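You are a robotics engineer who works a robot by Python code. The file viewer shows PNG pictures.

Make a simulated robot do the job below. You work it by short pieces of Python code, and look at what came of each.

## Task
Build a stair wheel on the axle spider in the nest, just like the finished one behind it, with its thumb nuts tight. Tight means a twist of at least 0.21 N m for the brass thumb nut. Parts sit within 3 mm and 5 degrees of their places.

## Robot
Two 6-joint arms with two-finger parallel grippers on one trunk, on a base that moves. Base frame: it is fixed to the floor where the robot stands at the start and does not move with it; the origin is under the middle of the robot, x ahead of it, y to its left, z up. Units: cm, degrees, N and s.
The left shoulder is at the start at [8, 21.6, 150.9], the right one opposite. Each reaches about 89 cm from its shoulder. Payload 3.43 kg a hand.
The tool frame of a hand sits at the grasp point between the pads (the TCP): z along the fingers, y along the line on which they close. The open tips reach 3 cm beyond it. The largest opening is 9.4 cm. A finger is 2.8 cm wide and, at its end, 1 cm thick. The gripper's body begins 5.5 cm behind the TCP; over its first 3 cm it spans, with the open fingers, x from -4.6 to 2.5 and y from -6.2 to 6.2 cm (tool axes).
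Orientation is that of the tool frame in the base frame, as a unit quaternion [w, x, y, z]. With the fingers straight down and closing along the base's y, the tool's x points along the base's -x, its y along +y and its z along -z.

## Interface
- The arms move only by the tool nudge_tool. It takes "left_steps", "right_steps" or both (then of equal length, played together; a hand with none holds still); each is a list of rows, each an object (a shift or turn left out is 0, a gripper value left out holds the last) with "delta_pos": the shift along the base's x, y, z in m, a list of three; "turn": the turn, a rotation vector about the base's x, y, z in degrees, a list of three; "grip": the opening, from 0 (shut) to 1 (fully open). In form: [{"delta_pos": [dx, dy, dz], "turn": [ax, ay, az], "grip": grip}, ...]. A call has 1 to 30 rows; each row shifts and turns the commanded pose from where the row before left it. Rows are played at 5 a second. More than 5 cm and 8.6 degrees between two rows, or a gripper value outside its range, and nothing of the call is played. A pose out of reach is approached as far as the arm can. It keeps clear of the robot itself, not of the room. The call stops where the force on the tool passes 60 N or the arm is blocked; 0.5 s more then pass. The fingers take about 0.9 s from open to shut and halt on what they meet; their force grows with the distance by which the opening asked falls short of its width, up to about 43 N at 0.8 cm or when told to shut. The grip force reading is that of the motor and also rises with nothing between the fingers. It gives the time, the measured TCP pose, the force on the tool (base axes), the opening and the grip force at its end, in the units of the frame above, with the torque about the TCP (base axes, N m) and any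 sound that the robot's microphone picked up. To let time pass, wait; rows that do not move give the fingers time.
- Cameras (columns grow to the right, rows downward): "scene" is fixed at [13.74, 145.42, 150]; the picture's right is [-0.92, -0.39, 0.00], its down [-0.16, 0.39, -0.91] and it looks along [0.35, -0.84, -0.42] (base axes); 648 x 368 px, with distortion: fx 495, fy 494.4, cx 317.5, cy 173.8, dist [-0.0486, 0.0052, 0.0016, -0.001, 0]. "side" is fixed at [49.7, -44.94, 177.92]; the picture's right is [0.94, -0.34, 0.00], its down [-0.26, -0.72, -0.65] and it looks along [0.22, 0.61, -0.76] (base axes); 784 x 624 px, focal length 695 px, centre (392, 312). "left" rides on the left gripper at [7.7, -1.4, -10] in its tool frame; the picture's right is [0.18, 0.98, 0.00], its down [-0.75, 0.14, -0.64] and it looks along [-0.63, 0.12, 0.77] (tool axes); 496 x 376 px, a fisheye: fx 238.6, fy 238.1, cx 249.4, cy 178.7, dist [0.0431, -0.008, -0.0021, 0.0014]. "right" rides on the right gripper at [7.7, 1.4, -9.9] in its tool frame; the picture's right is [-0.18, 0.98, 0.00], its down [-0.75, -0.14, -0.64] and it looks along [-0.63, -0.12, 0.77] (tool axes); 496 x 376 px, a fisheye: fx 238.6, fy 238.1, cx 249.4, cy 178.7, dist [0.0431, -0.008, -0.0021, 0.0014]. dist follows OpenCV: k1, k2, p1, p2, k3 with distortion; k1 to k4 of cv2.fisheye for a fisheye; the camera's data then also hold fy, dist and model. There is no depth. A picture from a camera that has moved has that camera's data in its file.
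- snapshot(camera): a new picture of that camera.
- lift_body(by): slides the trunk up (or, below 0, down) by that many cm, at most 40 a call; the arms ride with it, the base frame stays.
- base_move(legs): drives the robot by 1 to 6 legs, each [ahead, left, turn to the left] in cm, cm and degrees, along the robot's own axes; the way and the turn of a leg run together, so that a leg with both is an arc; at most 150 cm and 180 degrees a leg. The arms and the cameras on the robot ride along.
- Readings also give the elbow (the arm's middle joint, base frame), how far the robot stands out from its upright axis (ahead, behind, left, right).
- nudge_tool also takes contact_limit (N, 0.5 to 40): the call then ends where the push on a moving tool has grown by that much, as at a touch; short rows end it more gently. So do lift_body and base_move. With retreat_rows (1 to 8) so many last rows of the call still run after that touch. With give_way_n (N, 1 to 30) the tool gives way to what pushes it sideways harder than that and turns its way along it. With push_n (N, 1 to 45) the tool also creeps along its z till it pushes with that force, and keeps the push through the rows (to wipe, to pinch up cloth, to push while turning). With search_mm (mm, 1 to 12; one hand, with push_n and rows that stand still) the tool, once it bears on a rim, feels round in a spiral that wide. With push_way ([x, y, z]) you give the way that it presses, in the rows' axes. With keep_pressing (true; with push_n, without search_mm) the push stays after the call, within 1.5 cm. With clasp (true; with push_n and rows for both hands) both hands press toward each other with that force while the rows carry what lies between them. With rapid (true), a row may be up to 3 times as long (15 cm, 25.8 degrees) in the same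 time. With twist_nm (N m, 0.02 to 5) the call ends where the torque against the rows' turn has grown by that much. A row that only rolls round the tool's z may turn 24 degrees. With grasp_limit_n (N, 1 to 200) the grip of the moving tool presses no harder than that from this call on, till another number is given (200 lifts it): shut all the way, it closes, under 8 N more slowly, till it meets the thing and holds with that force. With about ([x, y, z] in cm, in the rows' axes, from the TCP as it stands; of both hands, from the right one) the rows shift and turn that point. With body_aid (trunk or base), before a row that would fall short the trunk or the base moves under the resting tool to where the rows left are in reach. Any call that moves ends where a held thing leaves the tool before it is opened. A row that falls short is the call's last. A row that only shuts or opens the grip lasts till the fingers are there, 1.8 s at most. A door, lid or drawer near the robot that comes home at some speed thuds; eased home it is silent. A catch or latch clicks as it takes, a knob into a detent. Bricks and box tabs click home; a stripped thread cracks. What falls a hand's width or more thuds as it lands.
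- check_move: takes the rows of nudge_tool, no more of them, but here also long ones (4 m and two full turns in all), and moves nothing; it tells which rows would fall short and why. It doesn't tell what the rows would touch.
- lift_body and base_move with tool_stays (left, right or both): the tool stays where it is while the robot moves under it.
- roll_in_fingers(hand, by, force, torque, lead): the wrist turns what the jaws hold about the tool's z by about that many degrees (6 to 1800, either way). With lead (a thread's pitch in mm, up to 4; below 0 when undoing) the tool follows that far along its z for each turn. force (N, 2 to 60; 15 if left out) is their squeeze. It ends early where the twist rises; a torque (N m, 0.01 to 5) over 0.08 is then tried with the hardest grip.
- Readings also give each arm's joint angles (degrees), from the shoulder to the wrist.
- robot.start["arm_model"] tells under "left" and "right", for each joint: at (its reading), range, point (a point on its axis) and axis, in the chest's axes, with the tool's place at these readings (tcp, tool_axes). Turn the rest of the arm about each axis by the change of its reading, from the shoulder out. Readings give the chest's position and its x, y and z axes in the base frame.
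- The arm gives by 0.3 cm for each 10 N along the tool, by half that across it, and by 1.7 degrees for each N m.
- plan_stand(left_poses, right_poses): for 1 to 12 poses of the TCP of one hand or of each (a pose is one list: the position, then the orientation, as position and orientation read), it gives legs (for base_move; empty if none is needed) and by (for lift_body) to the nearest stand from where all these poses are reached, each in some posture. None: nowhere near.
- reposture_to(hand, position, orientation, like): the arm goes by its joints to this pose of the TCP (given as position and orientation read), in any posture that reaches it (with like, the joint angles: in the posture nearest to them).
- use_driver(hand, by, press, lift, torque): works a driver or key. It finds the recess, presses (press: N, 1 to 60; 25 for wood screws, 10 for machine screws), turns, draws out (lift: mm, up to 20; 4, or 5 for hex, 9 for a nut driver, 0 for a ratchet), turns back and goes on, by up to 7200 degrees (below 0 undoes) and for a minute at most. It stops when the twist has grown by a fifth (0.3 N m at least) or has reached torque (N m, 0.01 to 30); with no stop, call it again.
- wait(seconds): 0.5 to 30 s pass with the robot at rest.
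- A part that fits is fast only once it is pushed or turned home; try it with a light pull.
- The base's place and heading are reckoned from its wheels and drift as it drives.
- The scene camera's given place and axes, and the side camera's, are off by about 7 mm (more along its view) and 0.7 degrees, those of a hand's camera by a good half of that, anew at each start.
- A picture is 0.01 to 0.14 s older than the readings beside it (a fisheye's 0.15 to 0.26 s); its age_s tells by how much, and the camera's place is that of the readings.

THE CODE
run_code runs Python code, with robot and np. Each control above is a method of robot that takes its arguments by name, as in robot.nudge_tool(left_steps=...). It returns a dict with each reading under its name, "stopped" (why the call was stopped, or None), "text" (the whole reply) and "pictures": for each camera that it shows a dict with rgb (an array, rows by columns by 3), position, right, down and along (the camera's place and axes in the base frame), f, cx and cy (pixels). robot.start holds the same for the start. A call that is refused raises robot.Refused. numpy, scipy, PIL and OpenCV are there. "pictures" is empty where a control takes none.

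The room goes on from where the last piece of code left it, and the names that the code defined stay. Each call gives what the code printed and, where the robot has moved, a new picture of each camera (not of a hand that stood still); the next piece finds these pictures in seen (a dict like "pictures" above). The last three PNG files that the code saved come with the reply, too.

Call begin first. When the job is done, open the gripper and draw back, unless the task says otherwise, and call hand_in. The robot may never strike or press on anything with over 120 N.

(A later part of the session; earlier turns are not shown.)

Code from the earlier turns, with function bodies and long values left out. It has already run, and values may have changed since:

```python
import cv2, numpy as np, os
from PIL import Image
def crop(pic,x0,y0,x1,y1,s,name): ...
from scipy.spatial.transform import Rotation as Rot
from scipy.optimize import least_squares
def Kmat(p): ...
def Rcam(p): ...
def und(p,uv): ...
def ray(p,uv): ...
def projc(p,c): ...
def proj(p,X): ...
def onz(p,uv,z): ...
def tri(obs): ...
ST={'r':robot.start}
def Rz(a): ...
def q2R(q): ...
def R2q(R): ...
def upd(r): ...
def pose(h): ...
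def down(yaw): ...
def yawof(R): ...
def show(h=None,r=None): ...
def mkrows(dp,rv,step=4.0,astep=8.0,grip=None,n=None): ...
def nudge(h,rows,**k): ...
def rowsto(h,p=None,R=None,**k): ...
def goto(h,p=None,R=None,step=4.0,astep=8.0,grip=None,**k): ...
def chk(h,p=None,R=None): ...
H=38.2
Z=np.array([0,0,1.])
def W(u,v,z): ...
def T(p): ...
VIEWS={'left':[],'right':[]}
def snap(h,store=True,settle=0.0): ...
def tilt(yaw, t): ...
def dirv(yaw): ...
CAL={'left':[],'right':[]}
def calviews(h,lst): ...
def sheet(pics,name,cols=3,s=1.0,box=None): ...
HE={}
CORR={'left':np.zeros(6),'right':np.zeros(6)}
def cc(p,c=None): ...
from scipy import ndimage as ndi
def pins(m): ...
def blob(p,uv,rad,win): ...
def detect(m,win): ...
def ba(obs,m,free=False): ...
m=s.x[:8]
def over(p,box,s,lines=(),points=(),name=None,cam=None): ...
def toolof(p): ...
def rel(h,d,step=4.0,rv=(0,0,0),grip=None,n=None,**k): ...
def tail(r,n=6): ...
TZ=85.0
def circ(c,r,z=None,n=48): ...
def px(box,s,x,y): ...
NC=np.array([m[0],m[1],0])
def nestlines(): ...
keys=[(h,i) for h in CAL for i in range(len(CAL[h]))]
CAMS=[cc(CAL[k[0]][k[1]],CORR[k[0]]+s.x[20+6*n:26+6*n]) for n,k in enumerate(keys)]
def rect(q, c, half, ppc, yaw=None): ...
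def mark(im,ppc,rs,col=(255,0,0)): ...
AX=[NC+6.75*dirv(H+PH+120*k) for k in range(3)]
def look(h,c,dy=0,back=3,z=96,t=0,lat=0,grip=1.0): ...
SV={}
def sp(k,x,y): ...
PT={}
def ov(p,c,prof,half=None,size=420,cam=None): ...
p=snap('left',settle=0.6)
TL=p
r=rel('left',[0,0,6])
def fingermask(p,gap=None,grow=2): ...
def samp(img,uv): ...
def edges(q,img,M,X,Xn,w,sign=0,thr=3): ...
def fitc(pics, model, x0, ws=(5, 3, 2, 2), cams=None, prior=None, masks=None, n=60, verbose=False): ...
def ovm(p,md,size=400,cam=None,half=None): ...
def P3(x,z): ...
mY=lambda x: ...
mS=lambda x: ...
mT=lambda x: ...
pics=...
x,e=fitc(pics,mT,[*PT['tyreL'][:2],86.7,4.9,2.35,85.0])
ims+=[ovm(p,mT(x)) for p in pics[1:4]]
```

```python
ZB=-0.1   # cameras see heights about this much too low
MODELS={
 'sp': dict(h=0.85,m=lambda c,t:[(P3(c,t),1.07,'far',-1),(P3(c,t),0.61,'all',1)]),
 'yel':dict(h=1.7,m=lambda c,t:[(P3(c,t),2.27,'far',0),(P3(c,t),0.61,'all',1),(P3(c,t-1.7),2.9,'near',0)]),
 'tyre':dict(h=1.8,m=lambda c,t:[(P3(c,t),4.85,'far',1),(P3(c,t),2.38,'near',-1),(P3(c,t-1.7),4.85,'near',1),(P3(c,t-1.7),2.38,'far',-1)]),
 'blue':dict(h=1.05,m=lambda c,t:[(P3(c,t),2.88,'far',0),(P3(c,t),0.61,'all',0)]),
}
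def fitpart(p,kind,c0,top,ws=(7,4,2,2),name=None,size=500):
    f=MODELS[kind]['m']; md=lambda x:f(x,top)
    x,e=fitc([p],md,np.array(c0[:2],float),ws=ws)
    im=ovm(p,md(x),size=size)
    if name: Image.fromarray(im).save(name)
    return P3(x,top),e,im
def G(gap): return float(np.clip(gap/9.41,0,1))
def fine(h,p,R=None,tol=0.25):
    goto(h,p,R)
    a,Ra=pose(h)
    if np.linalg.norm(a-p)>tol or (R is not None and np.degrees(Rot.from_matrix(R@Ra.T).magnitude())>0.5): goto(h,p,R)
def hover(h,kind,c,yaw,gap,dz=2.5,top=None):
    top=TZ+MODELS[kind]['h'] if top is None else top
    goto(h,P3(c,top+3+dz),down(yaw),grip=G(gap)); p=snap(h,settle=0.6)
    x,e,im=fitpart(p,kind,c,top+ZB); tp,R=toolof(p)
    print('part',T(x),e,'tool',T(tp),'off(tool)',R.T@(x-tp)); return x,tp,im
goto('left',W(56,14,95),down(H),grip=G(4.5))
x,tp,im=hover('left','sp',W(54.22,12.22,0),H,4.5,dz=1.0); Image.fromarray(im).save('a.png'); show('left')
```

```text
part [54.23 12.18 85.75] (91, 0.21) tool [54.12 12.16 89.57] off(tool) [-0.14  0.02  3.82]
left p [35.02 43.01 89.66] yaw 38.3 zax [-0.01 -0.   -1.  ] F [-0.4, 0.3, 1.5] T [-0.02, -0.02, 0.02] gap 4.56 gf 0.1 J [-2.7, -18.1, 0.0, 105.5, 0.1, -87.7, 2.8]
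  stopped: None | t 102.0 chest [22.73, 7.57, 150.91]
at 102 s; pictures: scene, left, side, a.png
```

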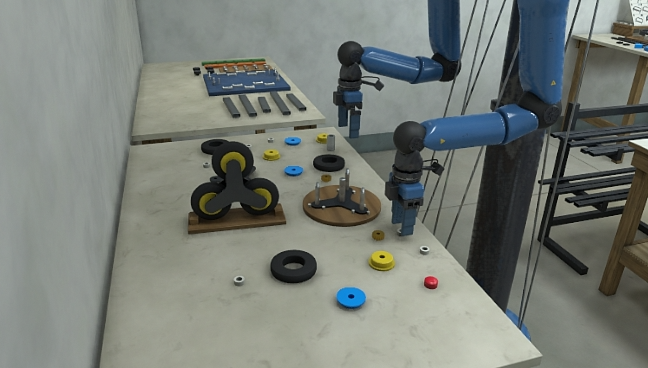

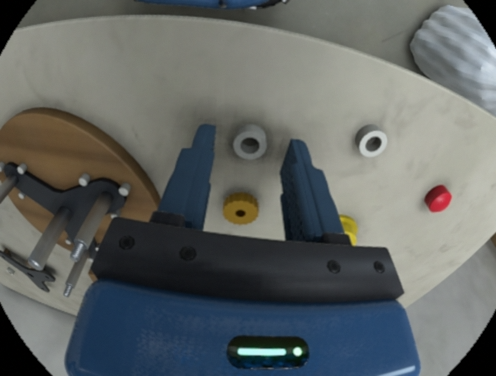

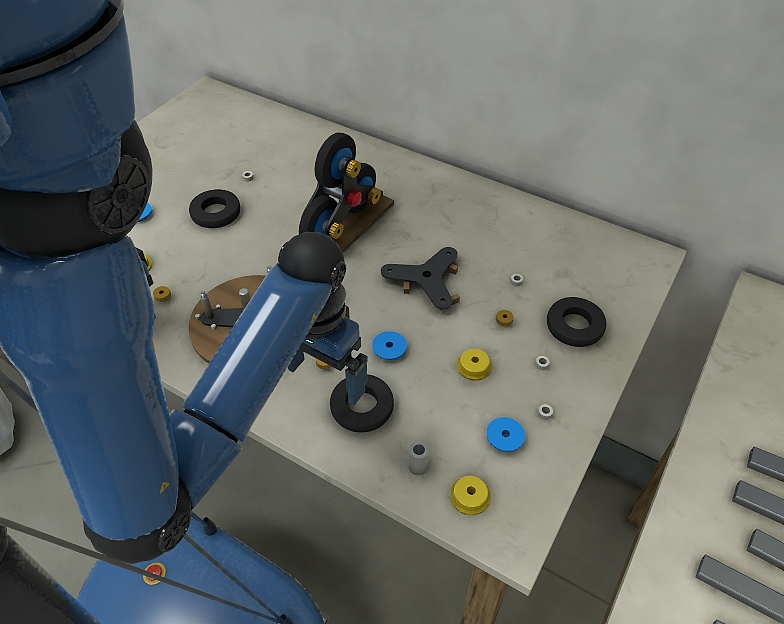

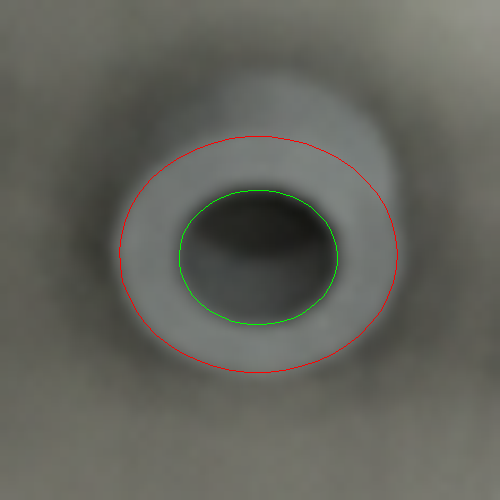

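```python
def settle(h,t=0.5):
    p=snap(h,store=False,settle=t); a,Ra=pose(h); b,Rb=toolof(p)
    tp=(a+b)/2; R=Rot.from_matrix([Ra,Rb]).mean().as_matrix()
    ST['r']=dict(ST['r']); ST['r'][h+'_position']=list(tp); ST['r'][h+'_orientation']=R2q(R)
    return p
def exact(h,p,R,tol=0.12,tries=2,**k):
    goto(h,p,R,**k)
    for i in range(tries):
        pic=settle(h); a,Ra=pose(h)
        if np.linalg.norm(a-p)<tol and np.degrees(Rot.from_matrix(R@Ra.T).magnitude())<0.35: return pic
        goto(h,p,R)
    return settle(h)
def grip(h,gap,lim=None,n=1):
    k={} if lim is None else {'grasp_limit_n':lim}
    r=nudge(h,[{'grip':G(gap)}]+[{}]*n,**k); return r
def inhand(h,kind,ztop,c0=(0,0),pic=None,ws=(6,3,2,2)):
    # ztop: tool z of the part's top face; returns the part's axis in tool x,y
    p=pic or settle(h); tp,R=toolof(p); c=tp+R@np.array([c0[0],c0[1],ztop])
    x,e,im=fitpart(p,kind,c,c[2]+ZB,ws=ws); o=R.T@(x-ZB*Z-tp); print('in hand',o,e,'gap',ST['r'][h+'_finger_gap'],'gf',ST['r'][h+'_gripper_force'])
    return o,im
exact('left',P3(x,88.6),down(H))
r=goto('left',P3(x,88.2),down(H),step=0.1,contact_limit=3); settle('left'); show('left'); zg=pose('left')[0][2]
r=grip('left',0,lim=18,n=3); tail(r); show('left')
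r=rel('left',[0,0,3],step=1); tail(r)
o,im=inhand('left','sp',zg-85.85); Image.fromarray(im).save('a.png'); show('left')
```

```text
left p [35.08 43.19 88.24] yaw 38.3 zax [ 0.    0.01 -1.  ] F [-0.3, 0.5, -0.6] T [0.01, 0.02, 0.0] gap 4.56 gf 0.1 J [-2.8, -17.8, 0.0, 102.8, -0.2, -84.8, 2.9]
  stopped: None | t 104.7 chest [22.74, 7.56, 150.91]
   left joints allow a turn about the tool's z of: [170.0, -170.0]
left p [35.14 43.23 88.25] yaw 38.3 zax [ 0.  0. -1.] F [-0.1, 0.1, 0.9] T [0.04, 0.01, 0.0] gap 2.12 gf 15.3 J [-2.7, -17.7, 0.0, 102.7, -0.2, -84.8, 2.8]
  stopped: None | t 107.3 chest [22.73, 7.56, 150.91]
   left joints allow a turn about the tool's z of: [170.0, -170.0]
in hand [-0.39  0.14  2.4 ] (59, 0.81) gap 2.12 gf 15.4
left p [35.16 43.28 91.27] yaw 38.2 zax [ 0.    0.01 -1.  ] F [-0.1, 0.1, 0.0] T [-0.01, -0.01, 0.03] gap 2.12 gf 15.4 J [-2.7, -18.5, 0.0, 108.8, -0.2, -90.1, 2.8]
  stopped: None | t 108.9 chest [22.73, 7.56, 150.91]
at 109 s; pictures: scene, left, side, a.png
```

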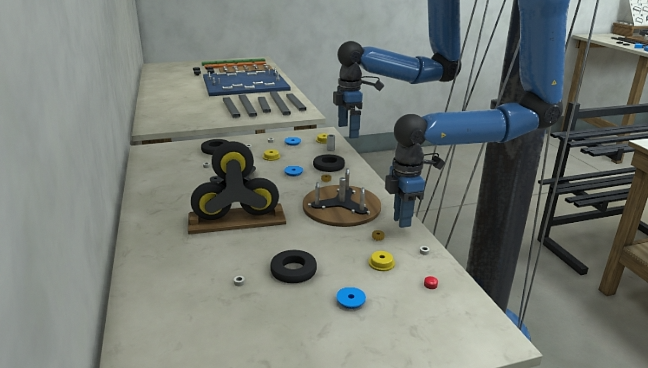

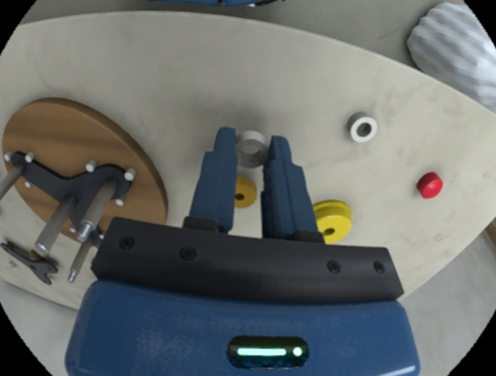

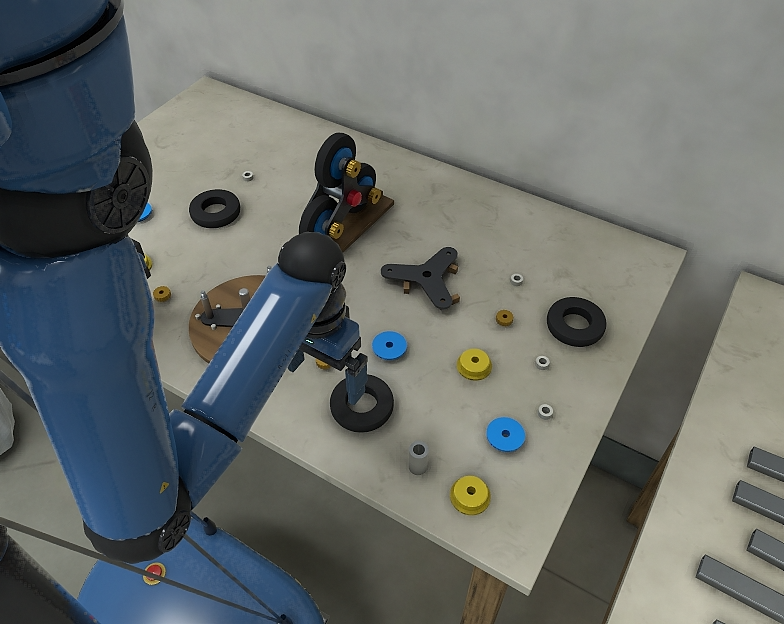

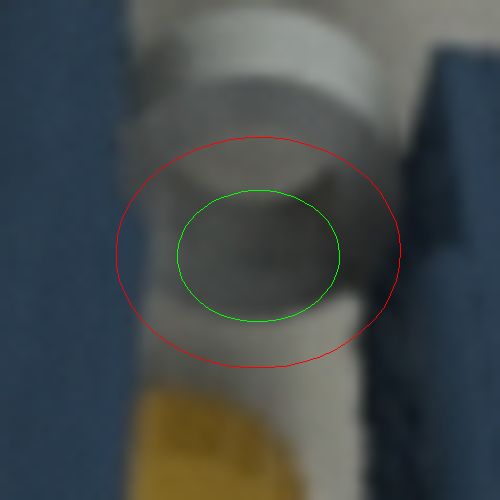

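```python
MODELS['sph']=dict(h=0.85,m=lambda c,t:[(P3(c,t),1.09,'all',0),(P3(c,t-0.85),1.09,'near',0)])
pic=settle('left')
o,im=inhand('left','sph',2.39,pic=pic,ws=(2.5,2,1.5))
tp,R=toolof(pic); c=tp+R@np.array([0,0,2.39])+ZB*Z
im2=ov(pic,c,[(1.09,c[2]),(0.61,c[2]),(1.09,c[2]-0.85),(0.61,c[2]-0.85)],size=500)
sheet([im,im2],'a.png',2)
```

```text
in hand [0.11 0.   2.39] (47, 0.25) gap 2.12 gf 15.1
at 109 s; pictures: scene, side, a.png
```

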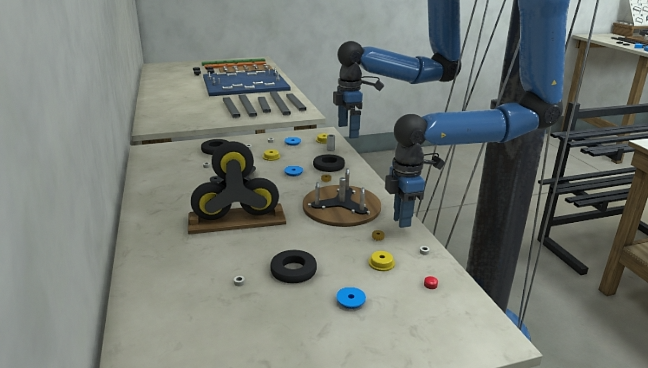

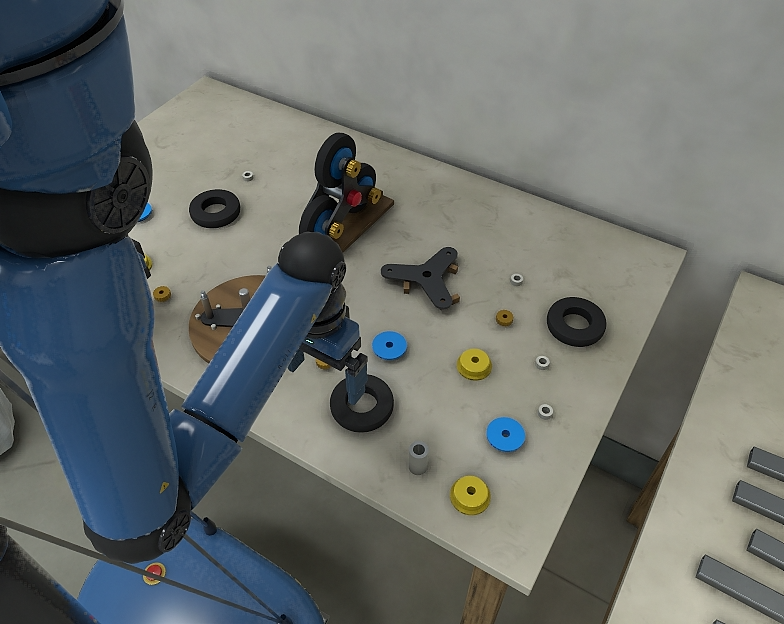

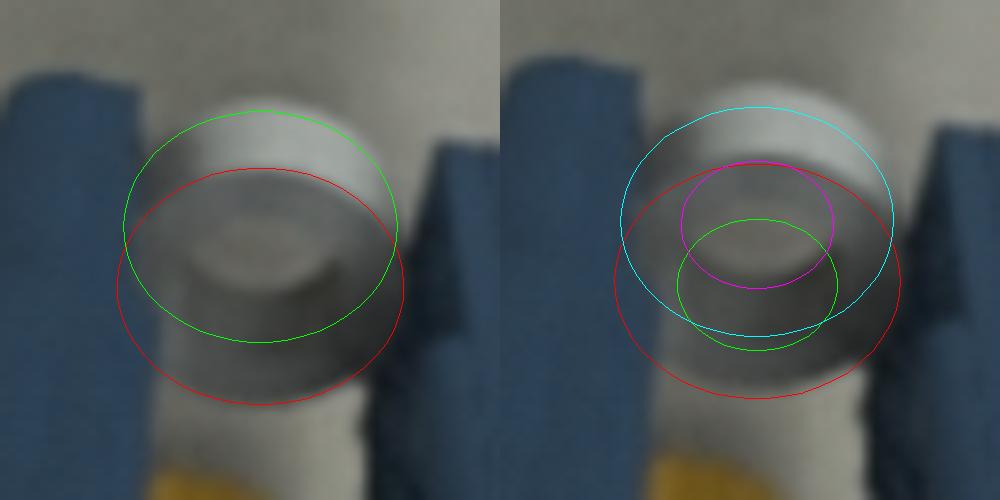

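```python
mS2=lambda x:[(P3(x,x[2]),x[3],'all',0),(P3(x,x[2]),x[4],'all',1),(P3(x,x[5]),x[3],'near',0)]
ims=[]
hv=[v for v in VIEWS['left'] if abs(v['tp'][2]-89.6)<0.2][-1]
for k,pics in (('sp4',[SV[k] for k in 'abcd']+[hv]),('sp5',[SV[k] for k in 'abcd']+[hv])):
    x,e=fitc(pics,mS2,[*PT[k][:2],85.76,1.07,0.61,84.8],ws=(2,1.5,1.5)); print(k,T(P3(x,0)),x[2:],e)
    ims+=[ovm(p,mS2(x)) for p in (pics[0],pics[2],pics[4])]
sheet(ims,'a.png',3)
# nest disc: top rim and near bottom rim, per hand
for h in CAL:
    idx=[i for i,k in enumerate(keys) if k[0]==h]
    mN=lambda x:[(P3(x,x[2]),x[3],'far',1),(P3(x,x[4]),x[3],'near',1)]
    x,e=fitc(CAL[h],mN,[*NC[:2],85.8,10.5,84.8],ws=(3,2,2),cams=[CAMS[i] for i in idx],n=120); print(h,T(P3(x,0)),x[2:],e)
```

```text
sp4 [54.24 12.19  0.  ] [85.7   1.1   0.62 84.75] (725, 0.32)
sp5 [52.21 20.74  0.  ] [85.73  1.1   0.61 84.76] (699, 0.21)
left [64.15 -4.68  0.  ] [85.82 10.5  84.91] (905, 0.14)
right [64.15 -4.69  0.  ] [85.83 10.5  84.84] (864, 0.14)
at 109 s; pictures: a.png
```

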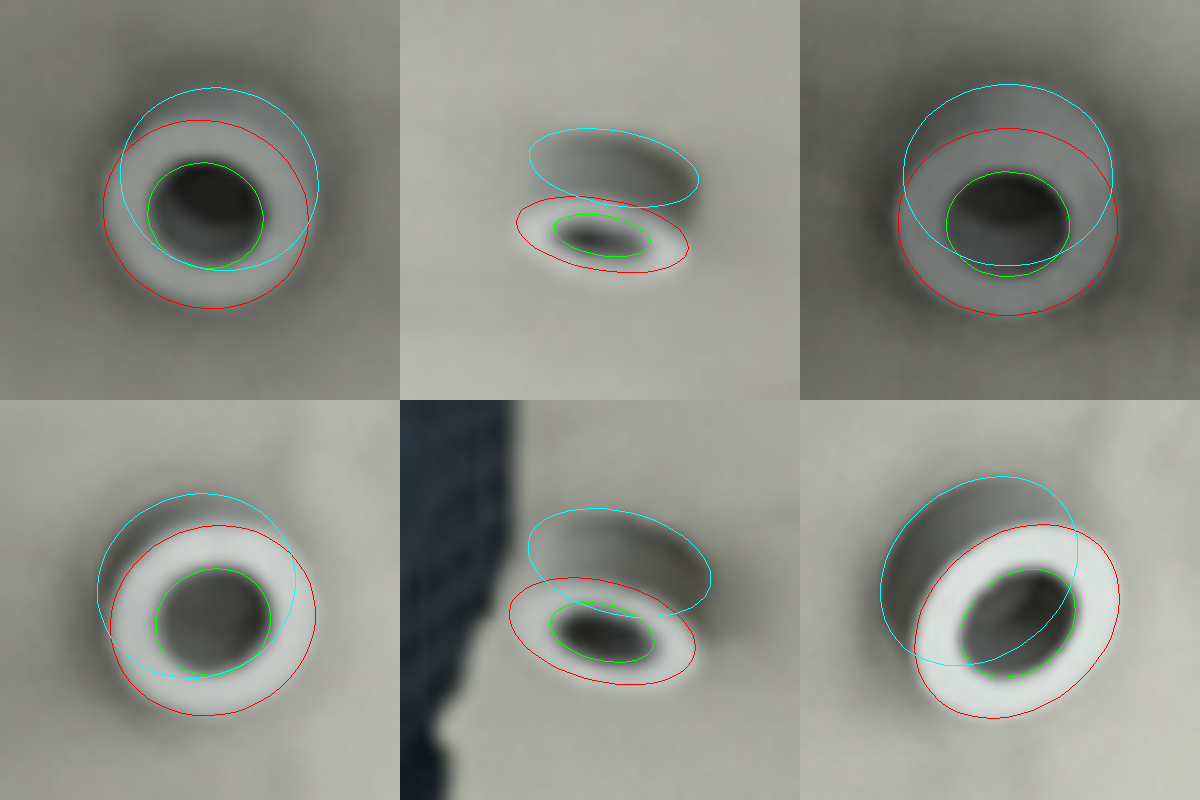

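```python
for h in CORR: CORR[h]=CORR[h]+np.r_[HE[h][1].T@np.array([0,0,-0.2]),0,0,0]
ZB=0.0; m=m.copy(); m[6]+=0.2; m[7]+=0.2
TIP=93.1; POST=93.2
MODELS['sp']=dict(h=0.98,m=lambda c,t:[(P3(c,t),1.1,'far',-1),(P3(c,t),0.62,'all',1)])
MODELS['sph']=dict(h=0.98,m=lambda c,t:[(P3(c,t),1.1,'all',0),(P3(c,t-0.98),1.1,'near',0)])
MODELS['yel']=dict(h=1.78,m=lambda c,t:[(P3(c,t),2.27,'far',0),(P3(c,t),0.61,'all',1),(P3(c,t-1.78),2.88,'near',0)])
MODELS['tyre']['h']=1.88
o,im=inhand('left','sph',2.27,ws=(2.5,2,1.5))
def nestfix(p,verbose=True,usepins=True,disc=True):
    # shift d such that the true tool place (nest frame) = the picture's tool place + d
    q=cc(p); M=fingermask(p); X=pins(m); uv=proj(q,X); ob=[]
    for j in (range(10) if usepins else [9]):
        dist=np.linalg.norm(X[j]-q['position']); rad=(0.4 if j<9 else 0.7)*238/dist
        if j==9: rad=max(rad,6.01)
        x,y=np.round(uv[j]).astype(int)
        if not(0<=x<496 and 0<=y<376) or M[max(0,y-4):y+5,max(0,x-4):x+5].any(): continue
        b=blob(p,uv[j],rad,int(rad+5))
        if b is not None and np.linalg.norm(b-uv[j])<4: ob.append((j,b))
    if not ob: print('no nest features'); return np.zeros(3)
    def res(x):
        Xs=(X-q['position'])@Rot.from_rotvec(x[3:],degrees=True).as_matrix().T+q['position']-x[:3]
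        return np.r_[np.ravel([proj(q,Xs[j])[0]-b for j,b in ob])/0.3,x[:3]/0.1,x[3:]/0.1]
    s=least_squares(res,np.zeros(6),loss='soft_l1')
    if verbose: print('nestfix n',[j for j,b in ob],'d',T(s.x[:3]),s.x[3:],'res',np.round(np.abs(s.fun[:-6]).mean()*0.3,2))
    return s.x[:3]
def above(h,ax,yaw,o,zt,travel=None):
    R=down(yaw); p=P3(ax,zt)-R@np.array([o[0],o[1],0])
    if travel:
        a,_=pose(h); goto(h,P3(a,travel)); goto(h,P3(p,travel),R)
    return exact(h,p,R),p
pic,tgt=above('left',AX[1],H,o,TIP+3.25+0.4,travel=98.5)
d=nestfix(pic); tp,R=toolof(pic); print('err',T(tp+d-tgt)); show('left')
def nestlines():
    L=[(circ(NC,0.8,POST),'red')]
    for a in AX: L+=[(circ(a,0.4,TIP),'red'),(circ(a,0.6,91.5),'lime'),(circ(a,0.6,86.6),'cyan')]
    return L
over(pic,(130,30,370,230),5,nestlines(),[(pins(m),'red')],name='a.png');
```

```text
in hand [0.11 0.   2.27] (49, 0.18) gap 2.12 gf 15.1
nestfix n [3, 4, 6, 7, 8] d [0.09 0.04 0.12] [-0.03  0.01  0.02] res 0.08
err [-0.11  0.01  0.01]
left p [46.92 38.35 96.7 ] yaw 38.4 zax [-0.   -0.01 -1.  ] F [-0.7, -0.1, -0.1] T [-0.01, 0.02, -0.05] gap 2.12 gf 15.1 J [-21.8, -4.6, 0.0, 106.3, 0.2, -102.0, 22.0]
  stopped: None | t 115.2 chest [22.74, 7.56, 150.91]
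at 115 s; pictures: scene, left, side, a.png
```

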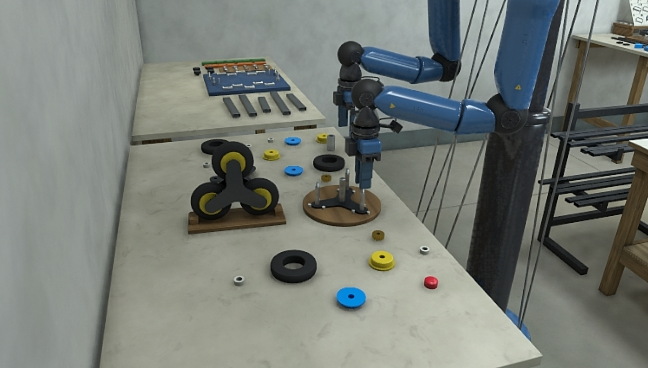

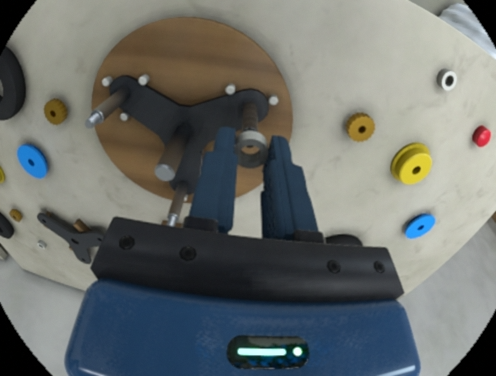

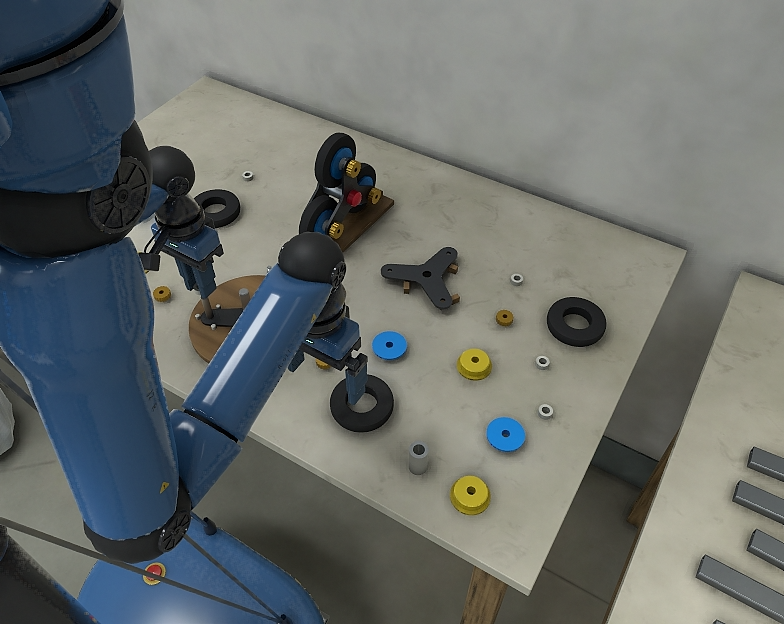

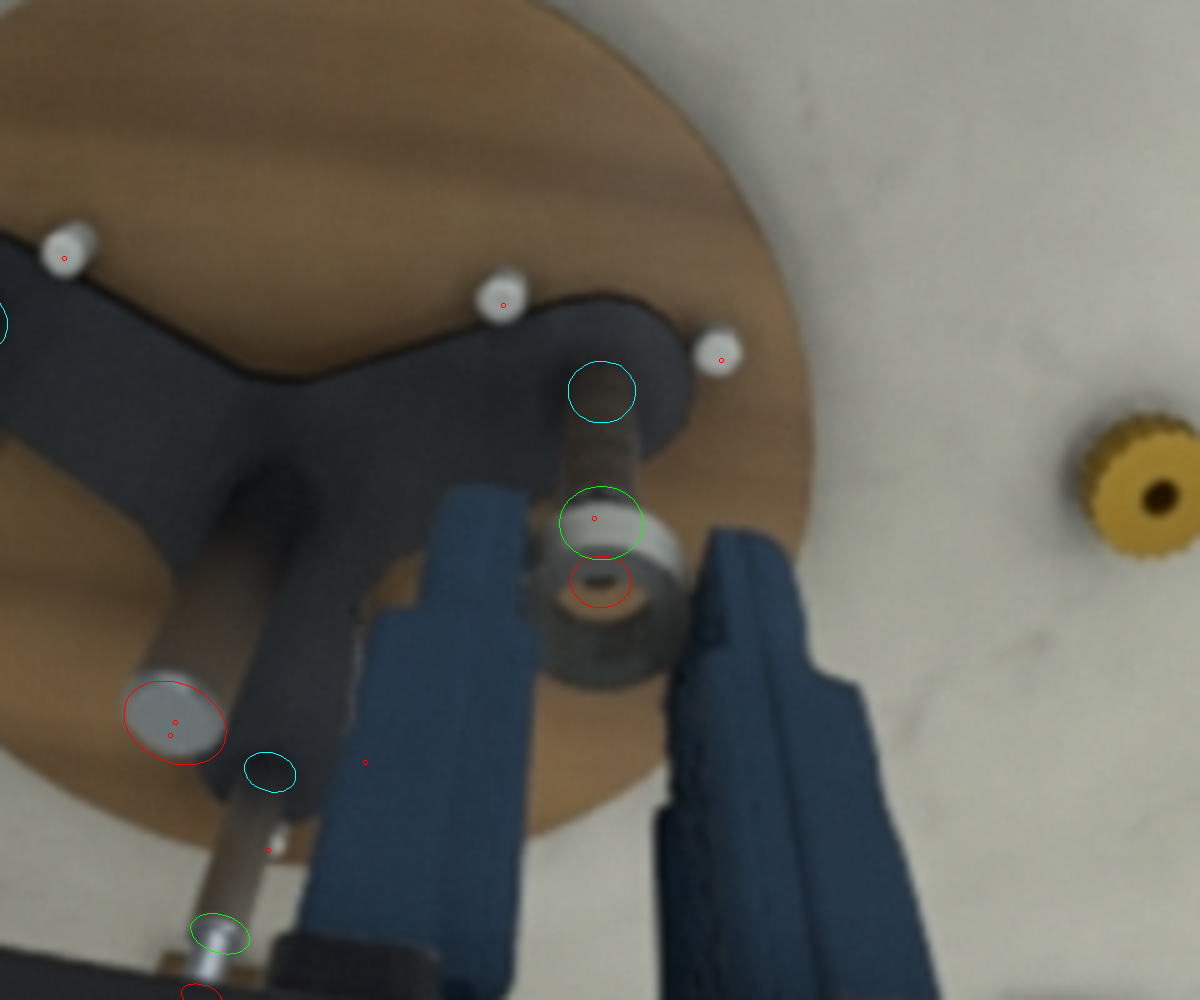

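```python
def Fmean(h,t=0.6):
    r=upd(robot.wait(seconds=t)); return np.array(r[h+'_wrist_force']),np.array(r[h+'_torque'])
def desc(h,dz,lim=4,step=0.12):
    n=int(np.ceil(dz/step)); done=0
    while done<n:
        k=min(30,n-done); r=rel(h,[0,0,-dz*k/n],n=k,contact_limit=lim); done+=k
        if r['stopped']: break
    F,Tq=Fmean(h); print('  desc ->',T(pose(h)[0]),'stopped' if r['stopped'] else 'free','F(uvz)',T(F),'T',T(Tq)); 
    if r['stopped'] and 'changed by as much' not in r['stopped']: tail(r)
    if 'sound' in r['text'] or 'heard' in r['text']: tail(r)
    return bool(r['stopped'])
e=tp+d-tgt; rel('left',[-e[0],-e[1],0])
st=desc('left',3.0)
pic=settle('left'); d=nestfix(pic); print(T(toolof(pic)[0]+d-tgt))
over(pic,(170,60,330,200),5,name='a.png');
```

```text
desc -> [60.57  1.13 95.08] stopped F(uvz) [ 0.86 -0.68  1.1 ] T [-0.01 -0.04  0.  ]
nestfix n [3, 4, 6, 7, 8] d [ 0.08 -0.07  0.18] [-0.01  0.02  0.07] res 0.14
[-0.11  0.02 -1.68]
at 120 s; pictures: scene, left, side, a.png
```

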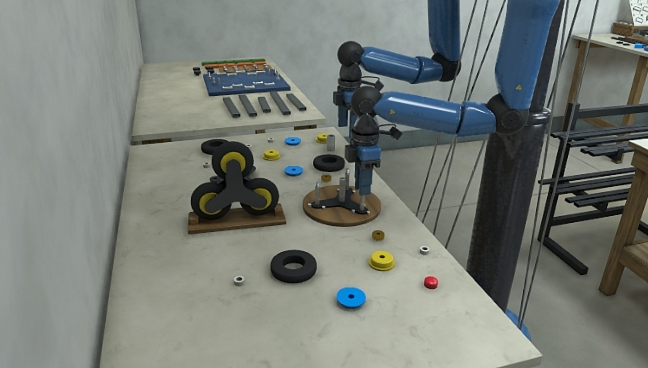

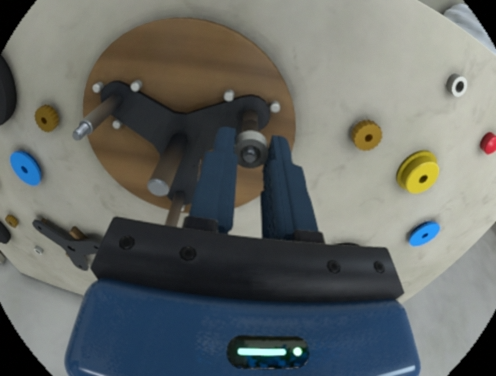

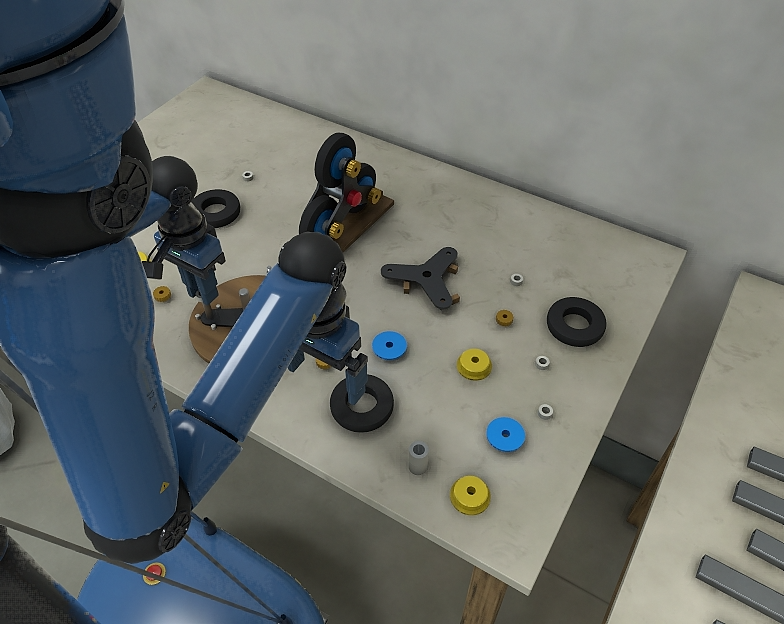

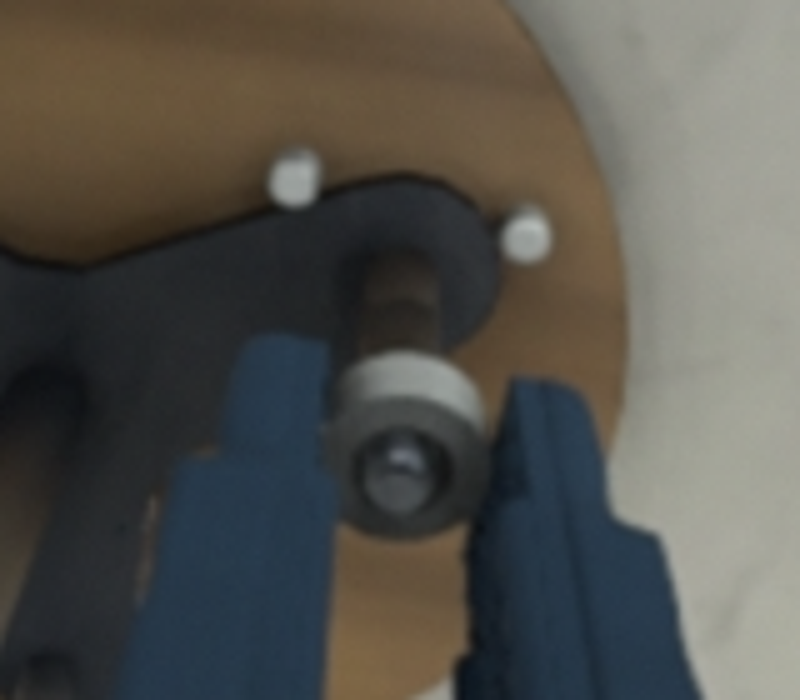

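```python
rel('left',W(0.12,-0.05,0.05)); print(T(Fmean('left')[0]))
st=desc('left',1.5,lim=6,step=0.1)
pic=settle('left'); d=nestfix(pic); print(T(toolof(pic)[0]+d-tgt))
over(pic,(170,60,330,200),5,name='a.png');
```

```text
[-0.14 -0.02  0.5 ]
  desc -> [60.79  1.15 93.65] free F(uvz) [-0.57  0.57 -0.4 ] T [0.01 0.01 0.01]
nestfix n [3, 4, 6, 7, 8] d [0.1  0.04 0.06] [-0.05 -0.01  0.11] res 0.13
[ 0.06 -0.06 -3.08]
at 126 s; pictures: scene, left, side, a.png
```

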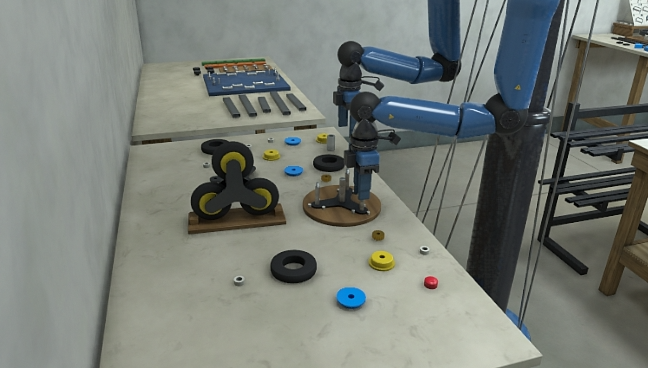

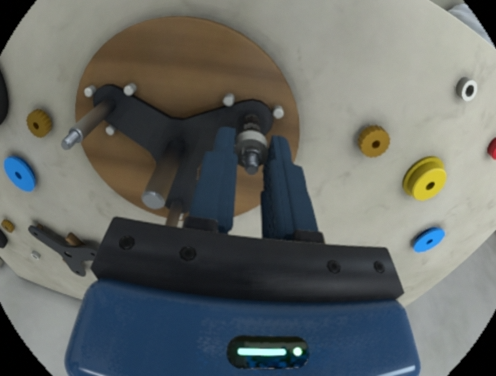

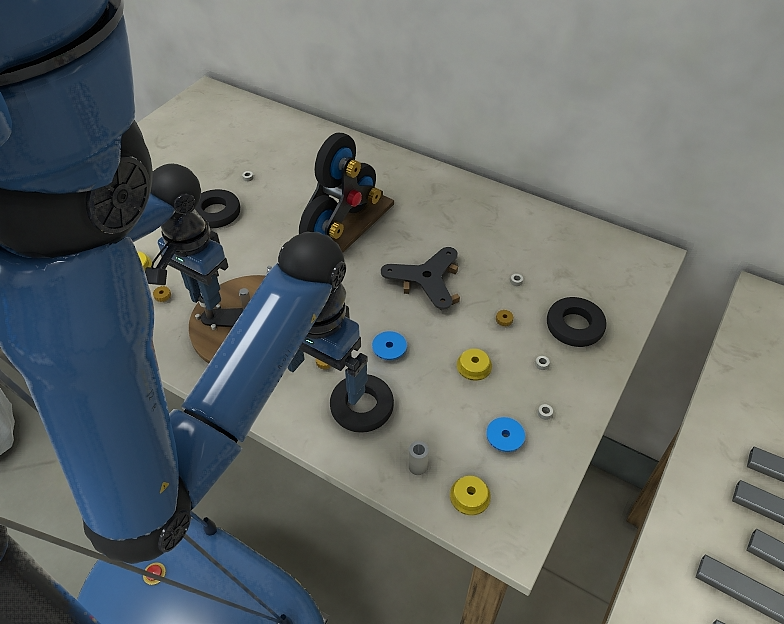

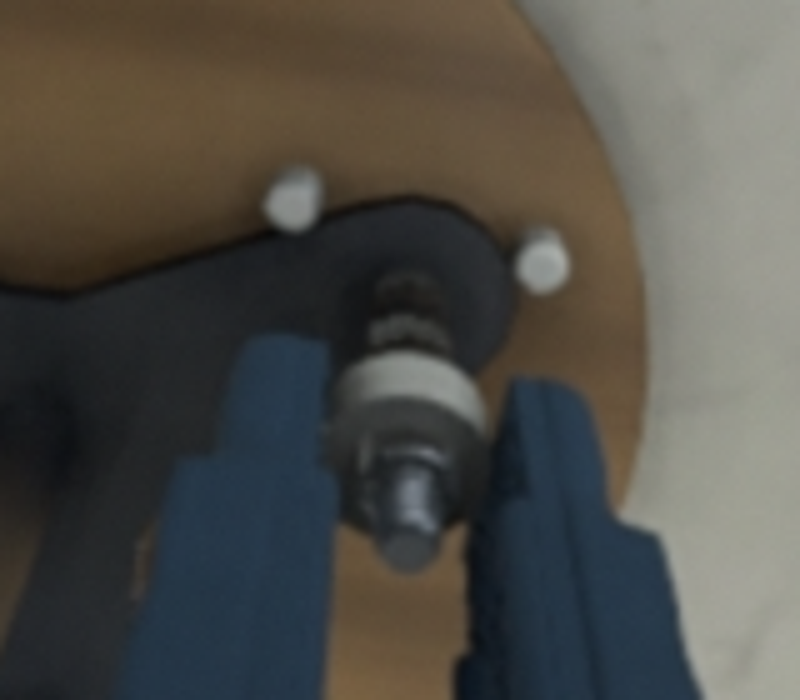

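```python
st=desc('left',3.0,lim=5,step=0.2)
if not st: st=desc('left',1.3,lim=4,step=0.07)
pic=settle('left'); show('left')
over(pic,(170,60,330,200),5,name='a.png');
```

```text
desc -> [60.83  1.09 90.57] free F(uvz) [ 0.56  0.71 -0.3 ] T [ 0.02 -0.   -0.02]
  desc -> [60.91  1.17 90.05] stopped F(uvz) [-1.34 -0.09 -0.2 ] T [0.04 0.05 0.05]
left p [47.12 38.48 89.98] yaw 38.3 zax [-0.01 -0.01 -1.  ] F [-0.7, -0.3, 0.2] T [0.03, 0.02, 0.01] gap 2.12 gf 15.2 J [-21.7, -4.1, 0.0, 93.6, 0.2, -89.9, 21.9]
  stopped: None | t 134.2 chest [22.73, 7.55, 150.91]
at 134 s; pictures: scene, left, side, a.png
```

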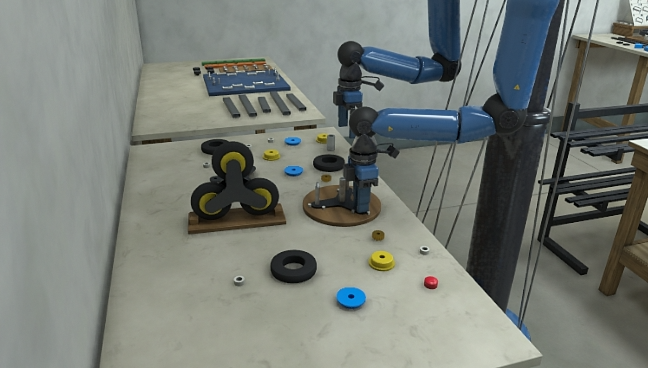

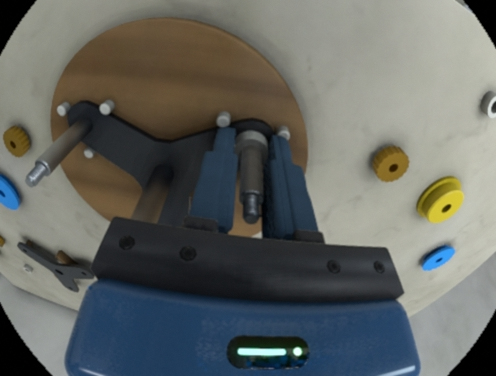

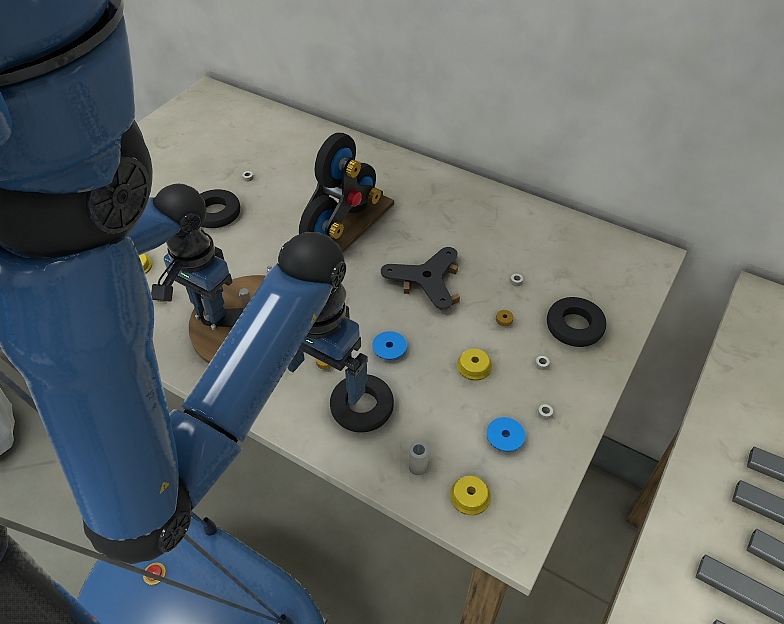

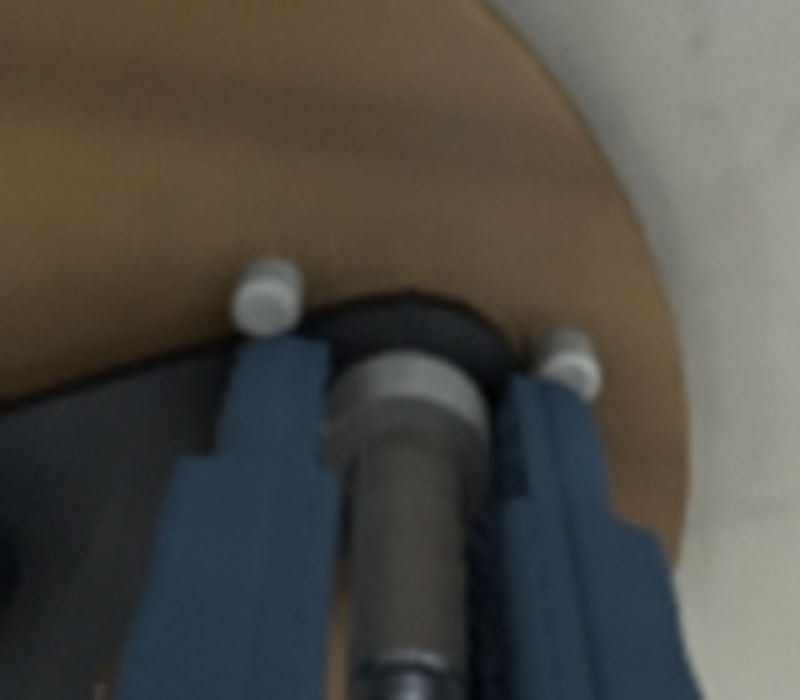

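```python
def release(h,gap,up,pre=0.05):
    if pre: rel(h,[0,0,pre])
    grip(h,gap,n=2)
    a,_=pose(h); r=rel(h,[0,0,up-a[2]],step=0.6,contact_limit=4); 
    if r['stopped']: tail(r)
    return settle(h)
pic=release('left',3.2,98.5)
im1=over(pic,(170,40,330,200),4,[(circ(AX[1],1.1,87.55),'red'),(circ(AX[1],1.1,86.57),'lime')])
def pick(h,kind,c,yaw,gap,tipz,lim,dz=1.0,kin=None,travel=96):
    a,_=pose(h); goto(h,P3(c,max(travel,0)),down(yaw),grip=G(gap))
    x,tp,im=hover(h,kind,c,yaw,gap,dz=dz)
    return x,im
def take(h,kind,x,yaw,tipz,lim,kin=None,up=3,ws=(2.5,2,1.5)):
    exact(h,P3(x,TZ+3+tipz+0.45),down(yaw))
    r=goto(h,P3(x,TZ+3+tipz),down(yaw),step=0.1,contact_limit=3); settle(h); zg=pose(h)[0][2]
    r=grip(h,0,lim=lim,n=3); rel(h,[0,0,up],step=1)
    zt=zg-TZ-MODELS[kind]['h']; o,im=inhand(h,kin or kind,zt,ws=ws); o[2]=zt; return o,im
x,im2=pick('left','sp',W(52.21,20.74,0),H,4.5,0.3,18,travel=98)
o,im3=take('left','sp',x,H,0.35,18,'sph')
sheet([im1,im2,im3],'a.png',3)
```

```text
part [52.32 20.8  85.98] (91, 0.06) tool [52.25 20.71 90.28] off(tool) [-0.09  0.07  4.3 ]
in hand [ 0.14 -0.    2.38] (48, 0.22) gap 2.08 gf 17.0
at 150 s; pictures: scene, left, side, a.png
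```

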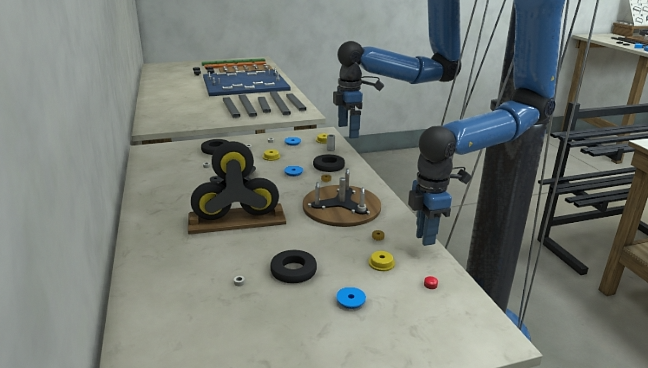

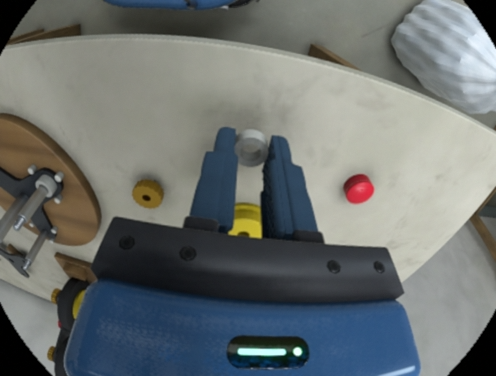

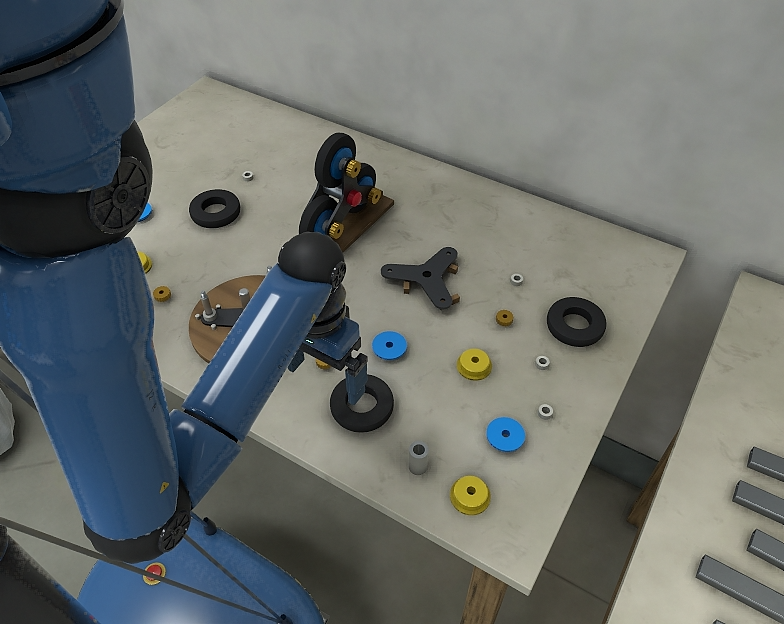

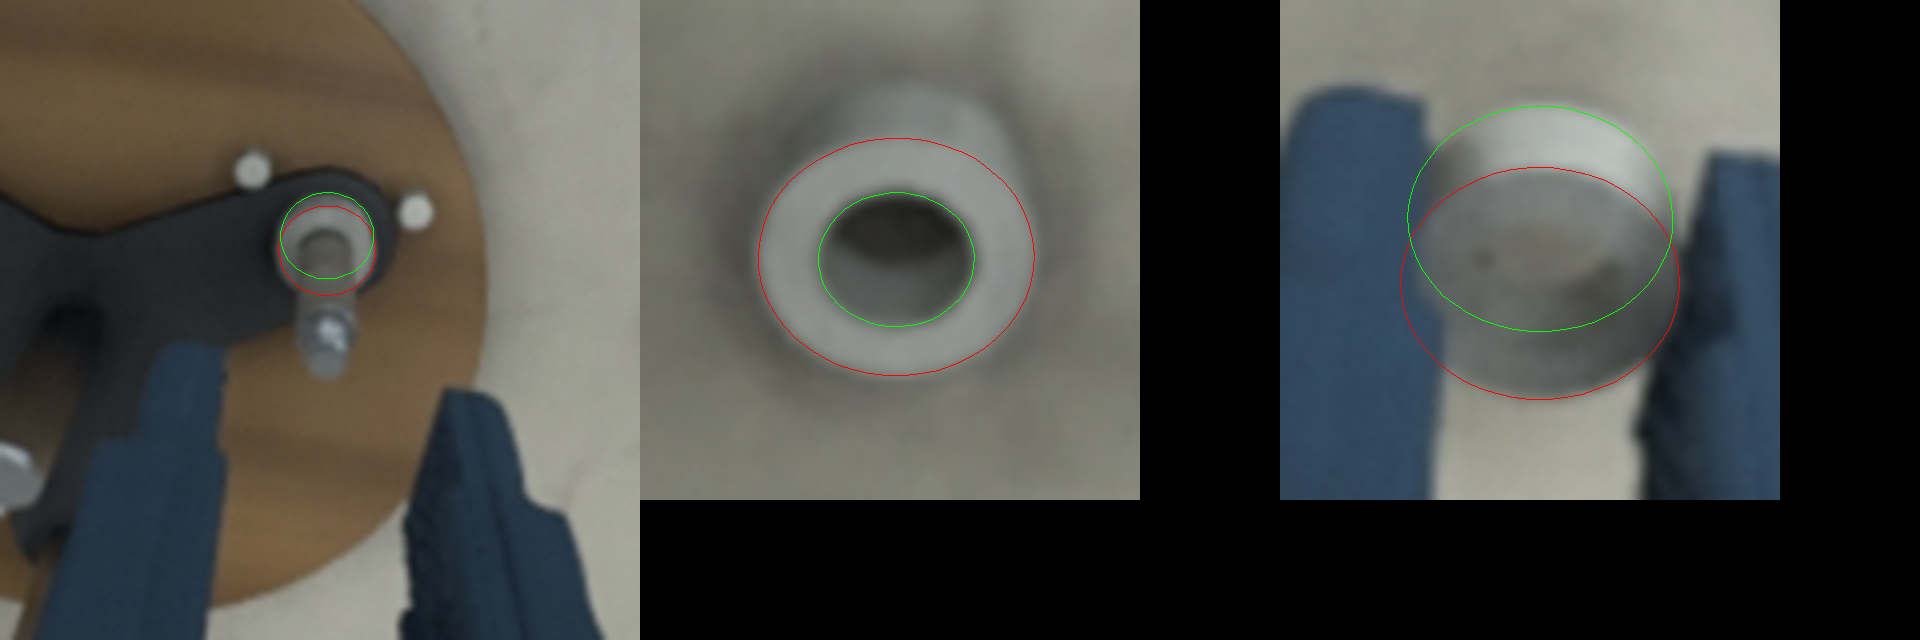

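```python
def align(h,ax,yaw,o,zt,travel=None,fix=None,tol=0.06):
    fix=fix or nestfix
    pic,tgt=above(h,ax,yaw,o,zt,travel)
    for i in range(4):
        d=fix(pic); tp,R=toolof(pic); e=tp+d+R@np.array([o[0],o[1],3.0])-P3(ax,0); e[2]=0
        print(' align err',T(e)[:2])
        if np.linalg.norm(e)<tol or i==3: break
        rel(h,-e); pic=settle(h)
    return pic
def slide(h,ax,o,zend,fix=None,lim=5,tries=4):
    # go down to TCP height zend; on an early stop shift by force and sight
    fix=fix or nestfix
    for i in range(tries):
        z=pose(h)[0][2]
        if z-zend<0.05: return True
        st=desc(h,z-zend,lim=lim,step=0.12)
        if not st: return True
        F,_=Fmean(h); pic=settle(h); d=fix(pic); tp,R=toolof(pic); e=tp+d+R@np.array([o[0],o[1],3.0])-P3(ax,0); e[2]=0
        F[2]=0; c=-e+0.03*F; c*=min(1,0.2/(np.linalg.norm(c)+1e-9)); print('   err',T(e)[:2],'shift',T(c)[:2])
        if i<tries-1: rel(h,c+0.06*Z)
    return False
pic=align('left',AX[0],H,o,TIP+3.35+0.4,travel=98.5)
ok=slide('left',AX[0],o,90.6)
if ok: st=desc('left',1.2,lim=4,step=0.07)
pic=settle('left'); show('left')
over(pic,(170,60,330,200),4,name='a.png');
```

```text
nestfix n [1, 2, 5] d [ 0.03 -0.11  0.06] [0.01 0.02 0.02] res 0.05
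 align err [ 0.05 -0.1 ]
nestfix n [1, 2, 5] d [-0.14 -0.11 -0.02] [ 0.03 -0.01 -0.03] res 0.08
 align err [0.13 0.01]
nestfix n [1, 2, 5] d [-0.04  0.02  0.04] [-0.   -0.01 -0.01] res 0.05
 align err [-0.01  0.03]
  desc -> [70.95 -4.31 95.11] stopped F(uvz) [ 0.02 -0.14  0.5 ] T [-0.01 -0.04  0.  ]
nestfix n [1, 2, 5] d [-0.04  0.04  0.05] [-0.01 -0.01 -0.03] res 0.05
   err [-0.07  0.16] shift [ 0.05 -0.18]
  desc -> [71.05 -4.64 95.08] stopped F(uvz) [ 0.95 -0.24  0.1 ] T [ 0.02 -0.02  0.02]
nestfix n [1, 2, 5] d [ 0.03  0.08 -0.03] [-0.01 -0.01 -0.01] res 0.09
   err [ 0.03 -0.1 ] shift [-0.02  0.08]
  desc -> [70.96 -4.46 95.06] stopped F(uvz) [-0.05  0.42  0.3 ] T [-0.02 -0.03 -0.04]
nestfix n [1, 2, 5] d [ 0.06 -0.   -0.01] [-0.01  0.01  0.01] res 0.03
   err [-0.03  0.04] shift [ 0.01 -0.05]
  desc -> [70.97 -4.49 95.1 ] stopped F(uvz) [-0.26 -0.17  0.2 ] T [0.03 0.01 0.  ]
nestfix n [1, 2, 5] d [-0.04  0.07  0.03] [-0.01 -0.02  0.01] res 0.06
   err [ 0.03 -0.02] shift [-0.02  0.  ]
left p [58.63 40.33 95.08] yaw 38.3 zax [ 0.  0. -1.] F [-0.2, 0.5, 0.2] T [-0.01, -0.01, 0.0] gap 2.08 gf 16.9 J [-23.8, 13.9, 0.0, 81.0, -0.1, -94.9, 24.0]
  stopped: None | t 175.4 chest [22.69, 7.49, 150.87]
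at 175 s; pictures: scene, left, side, a.png
```

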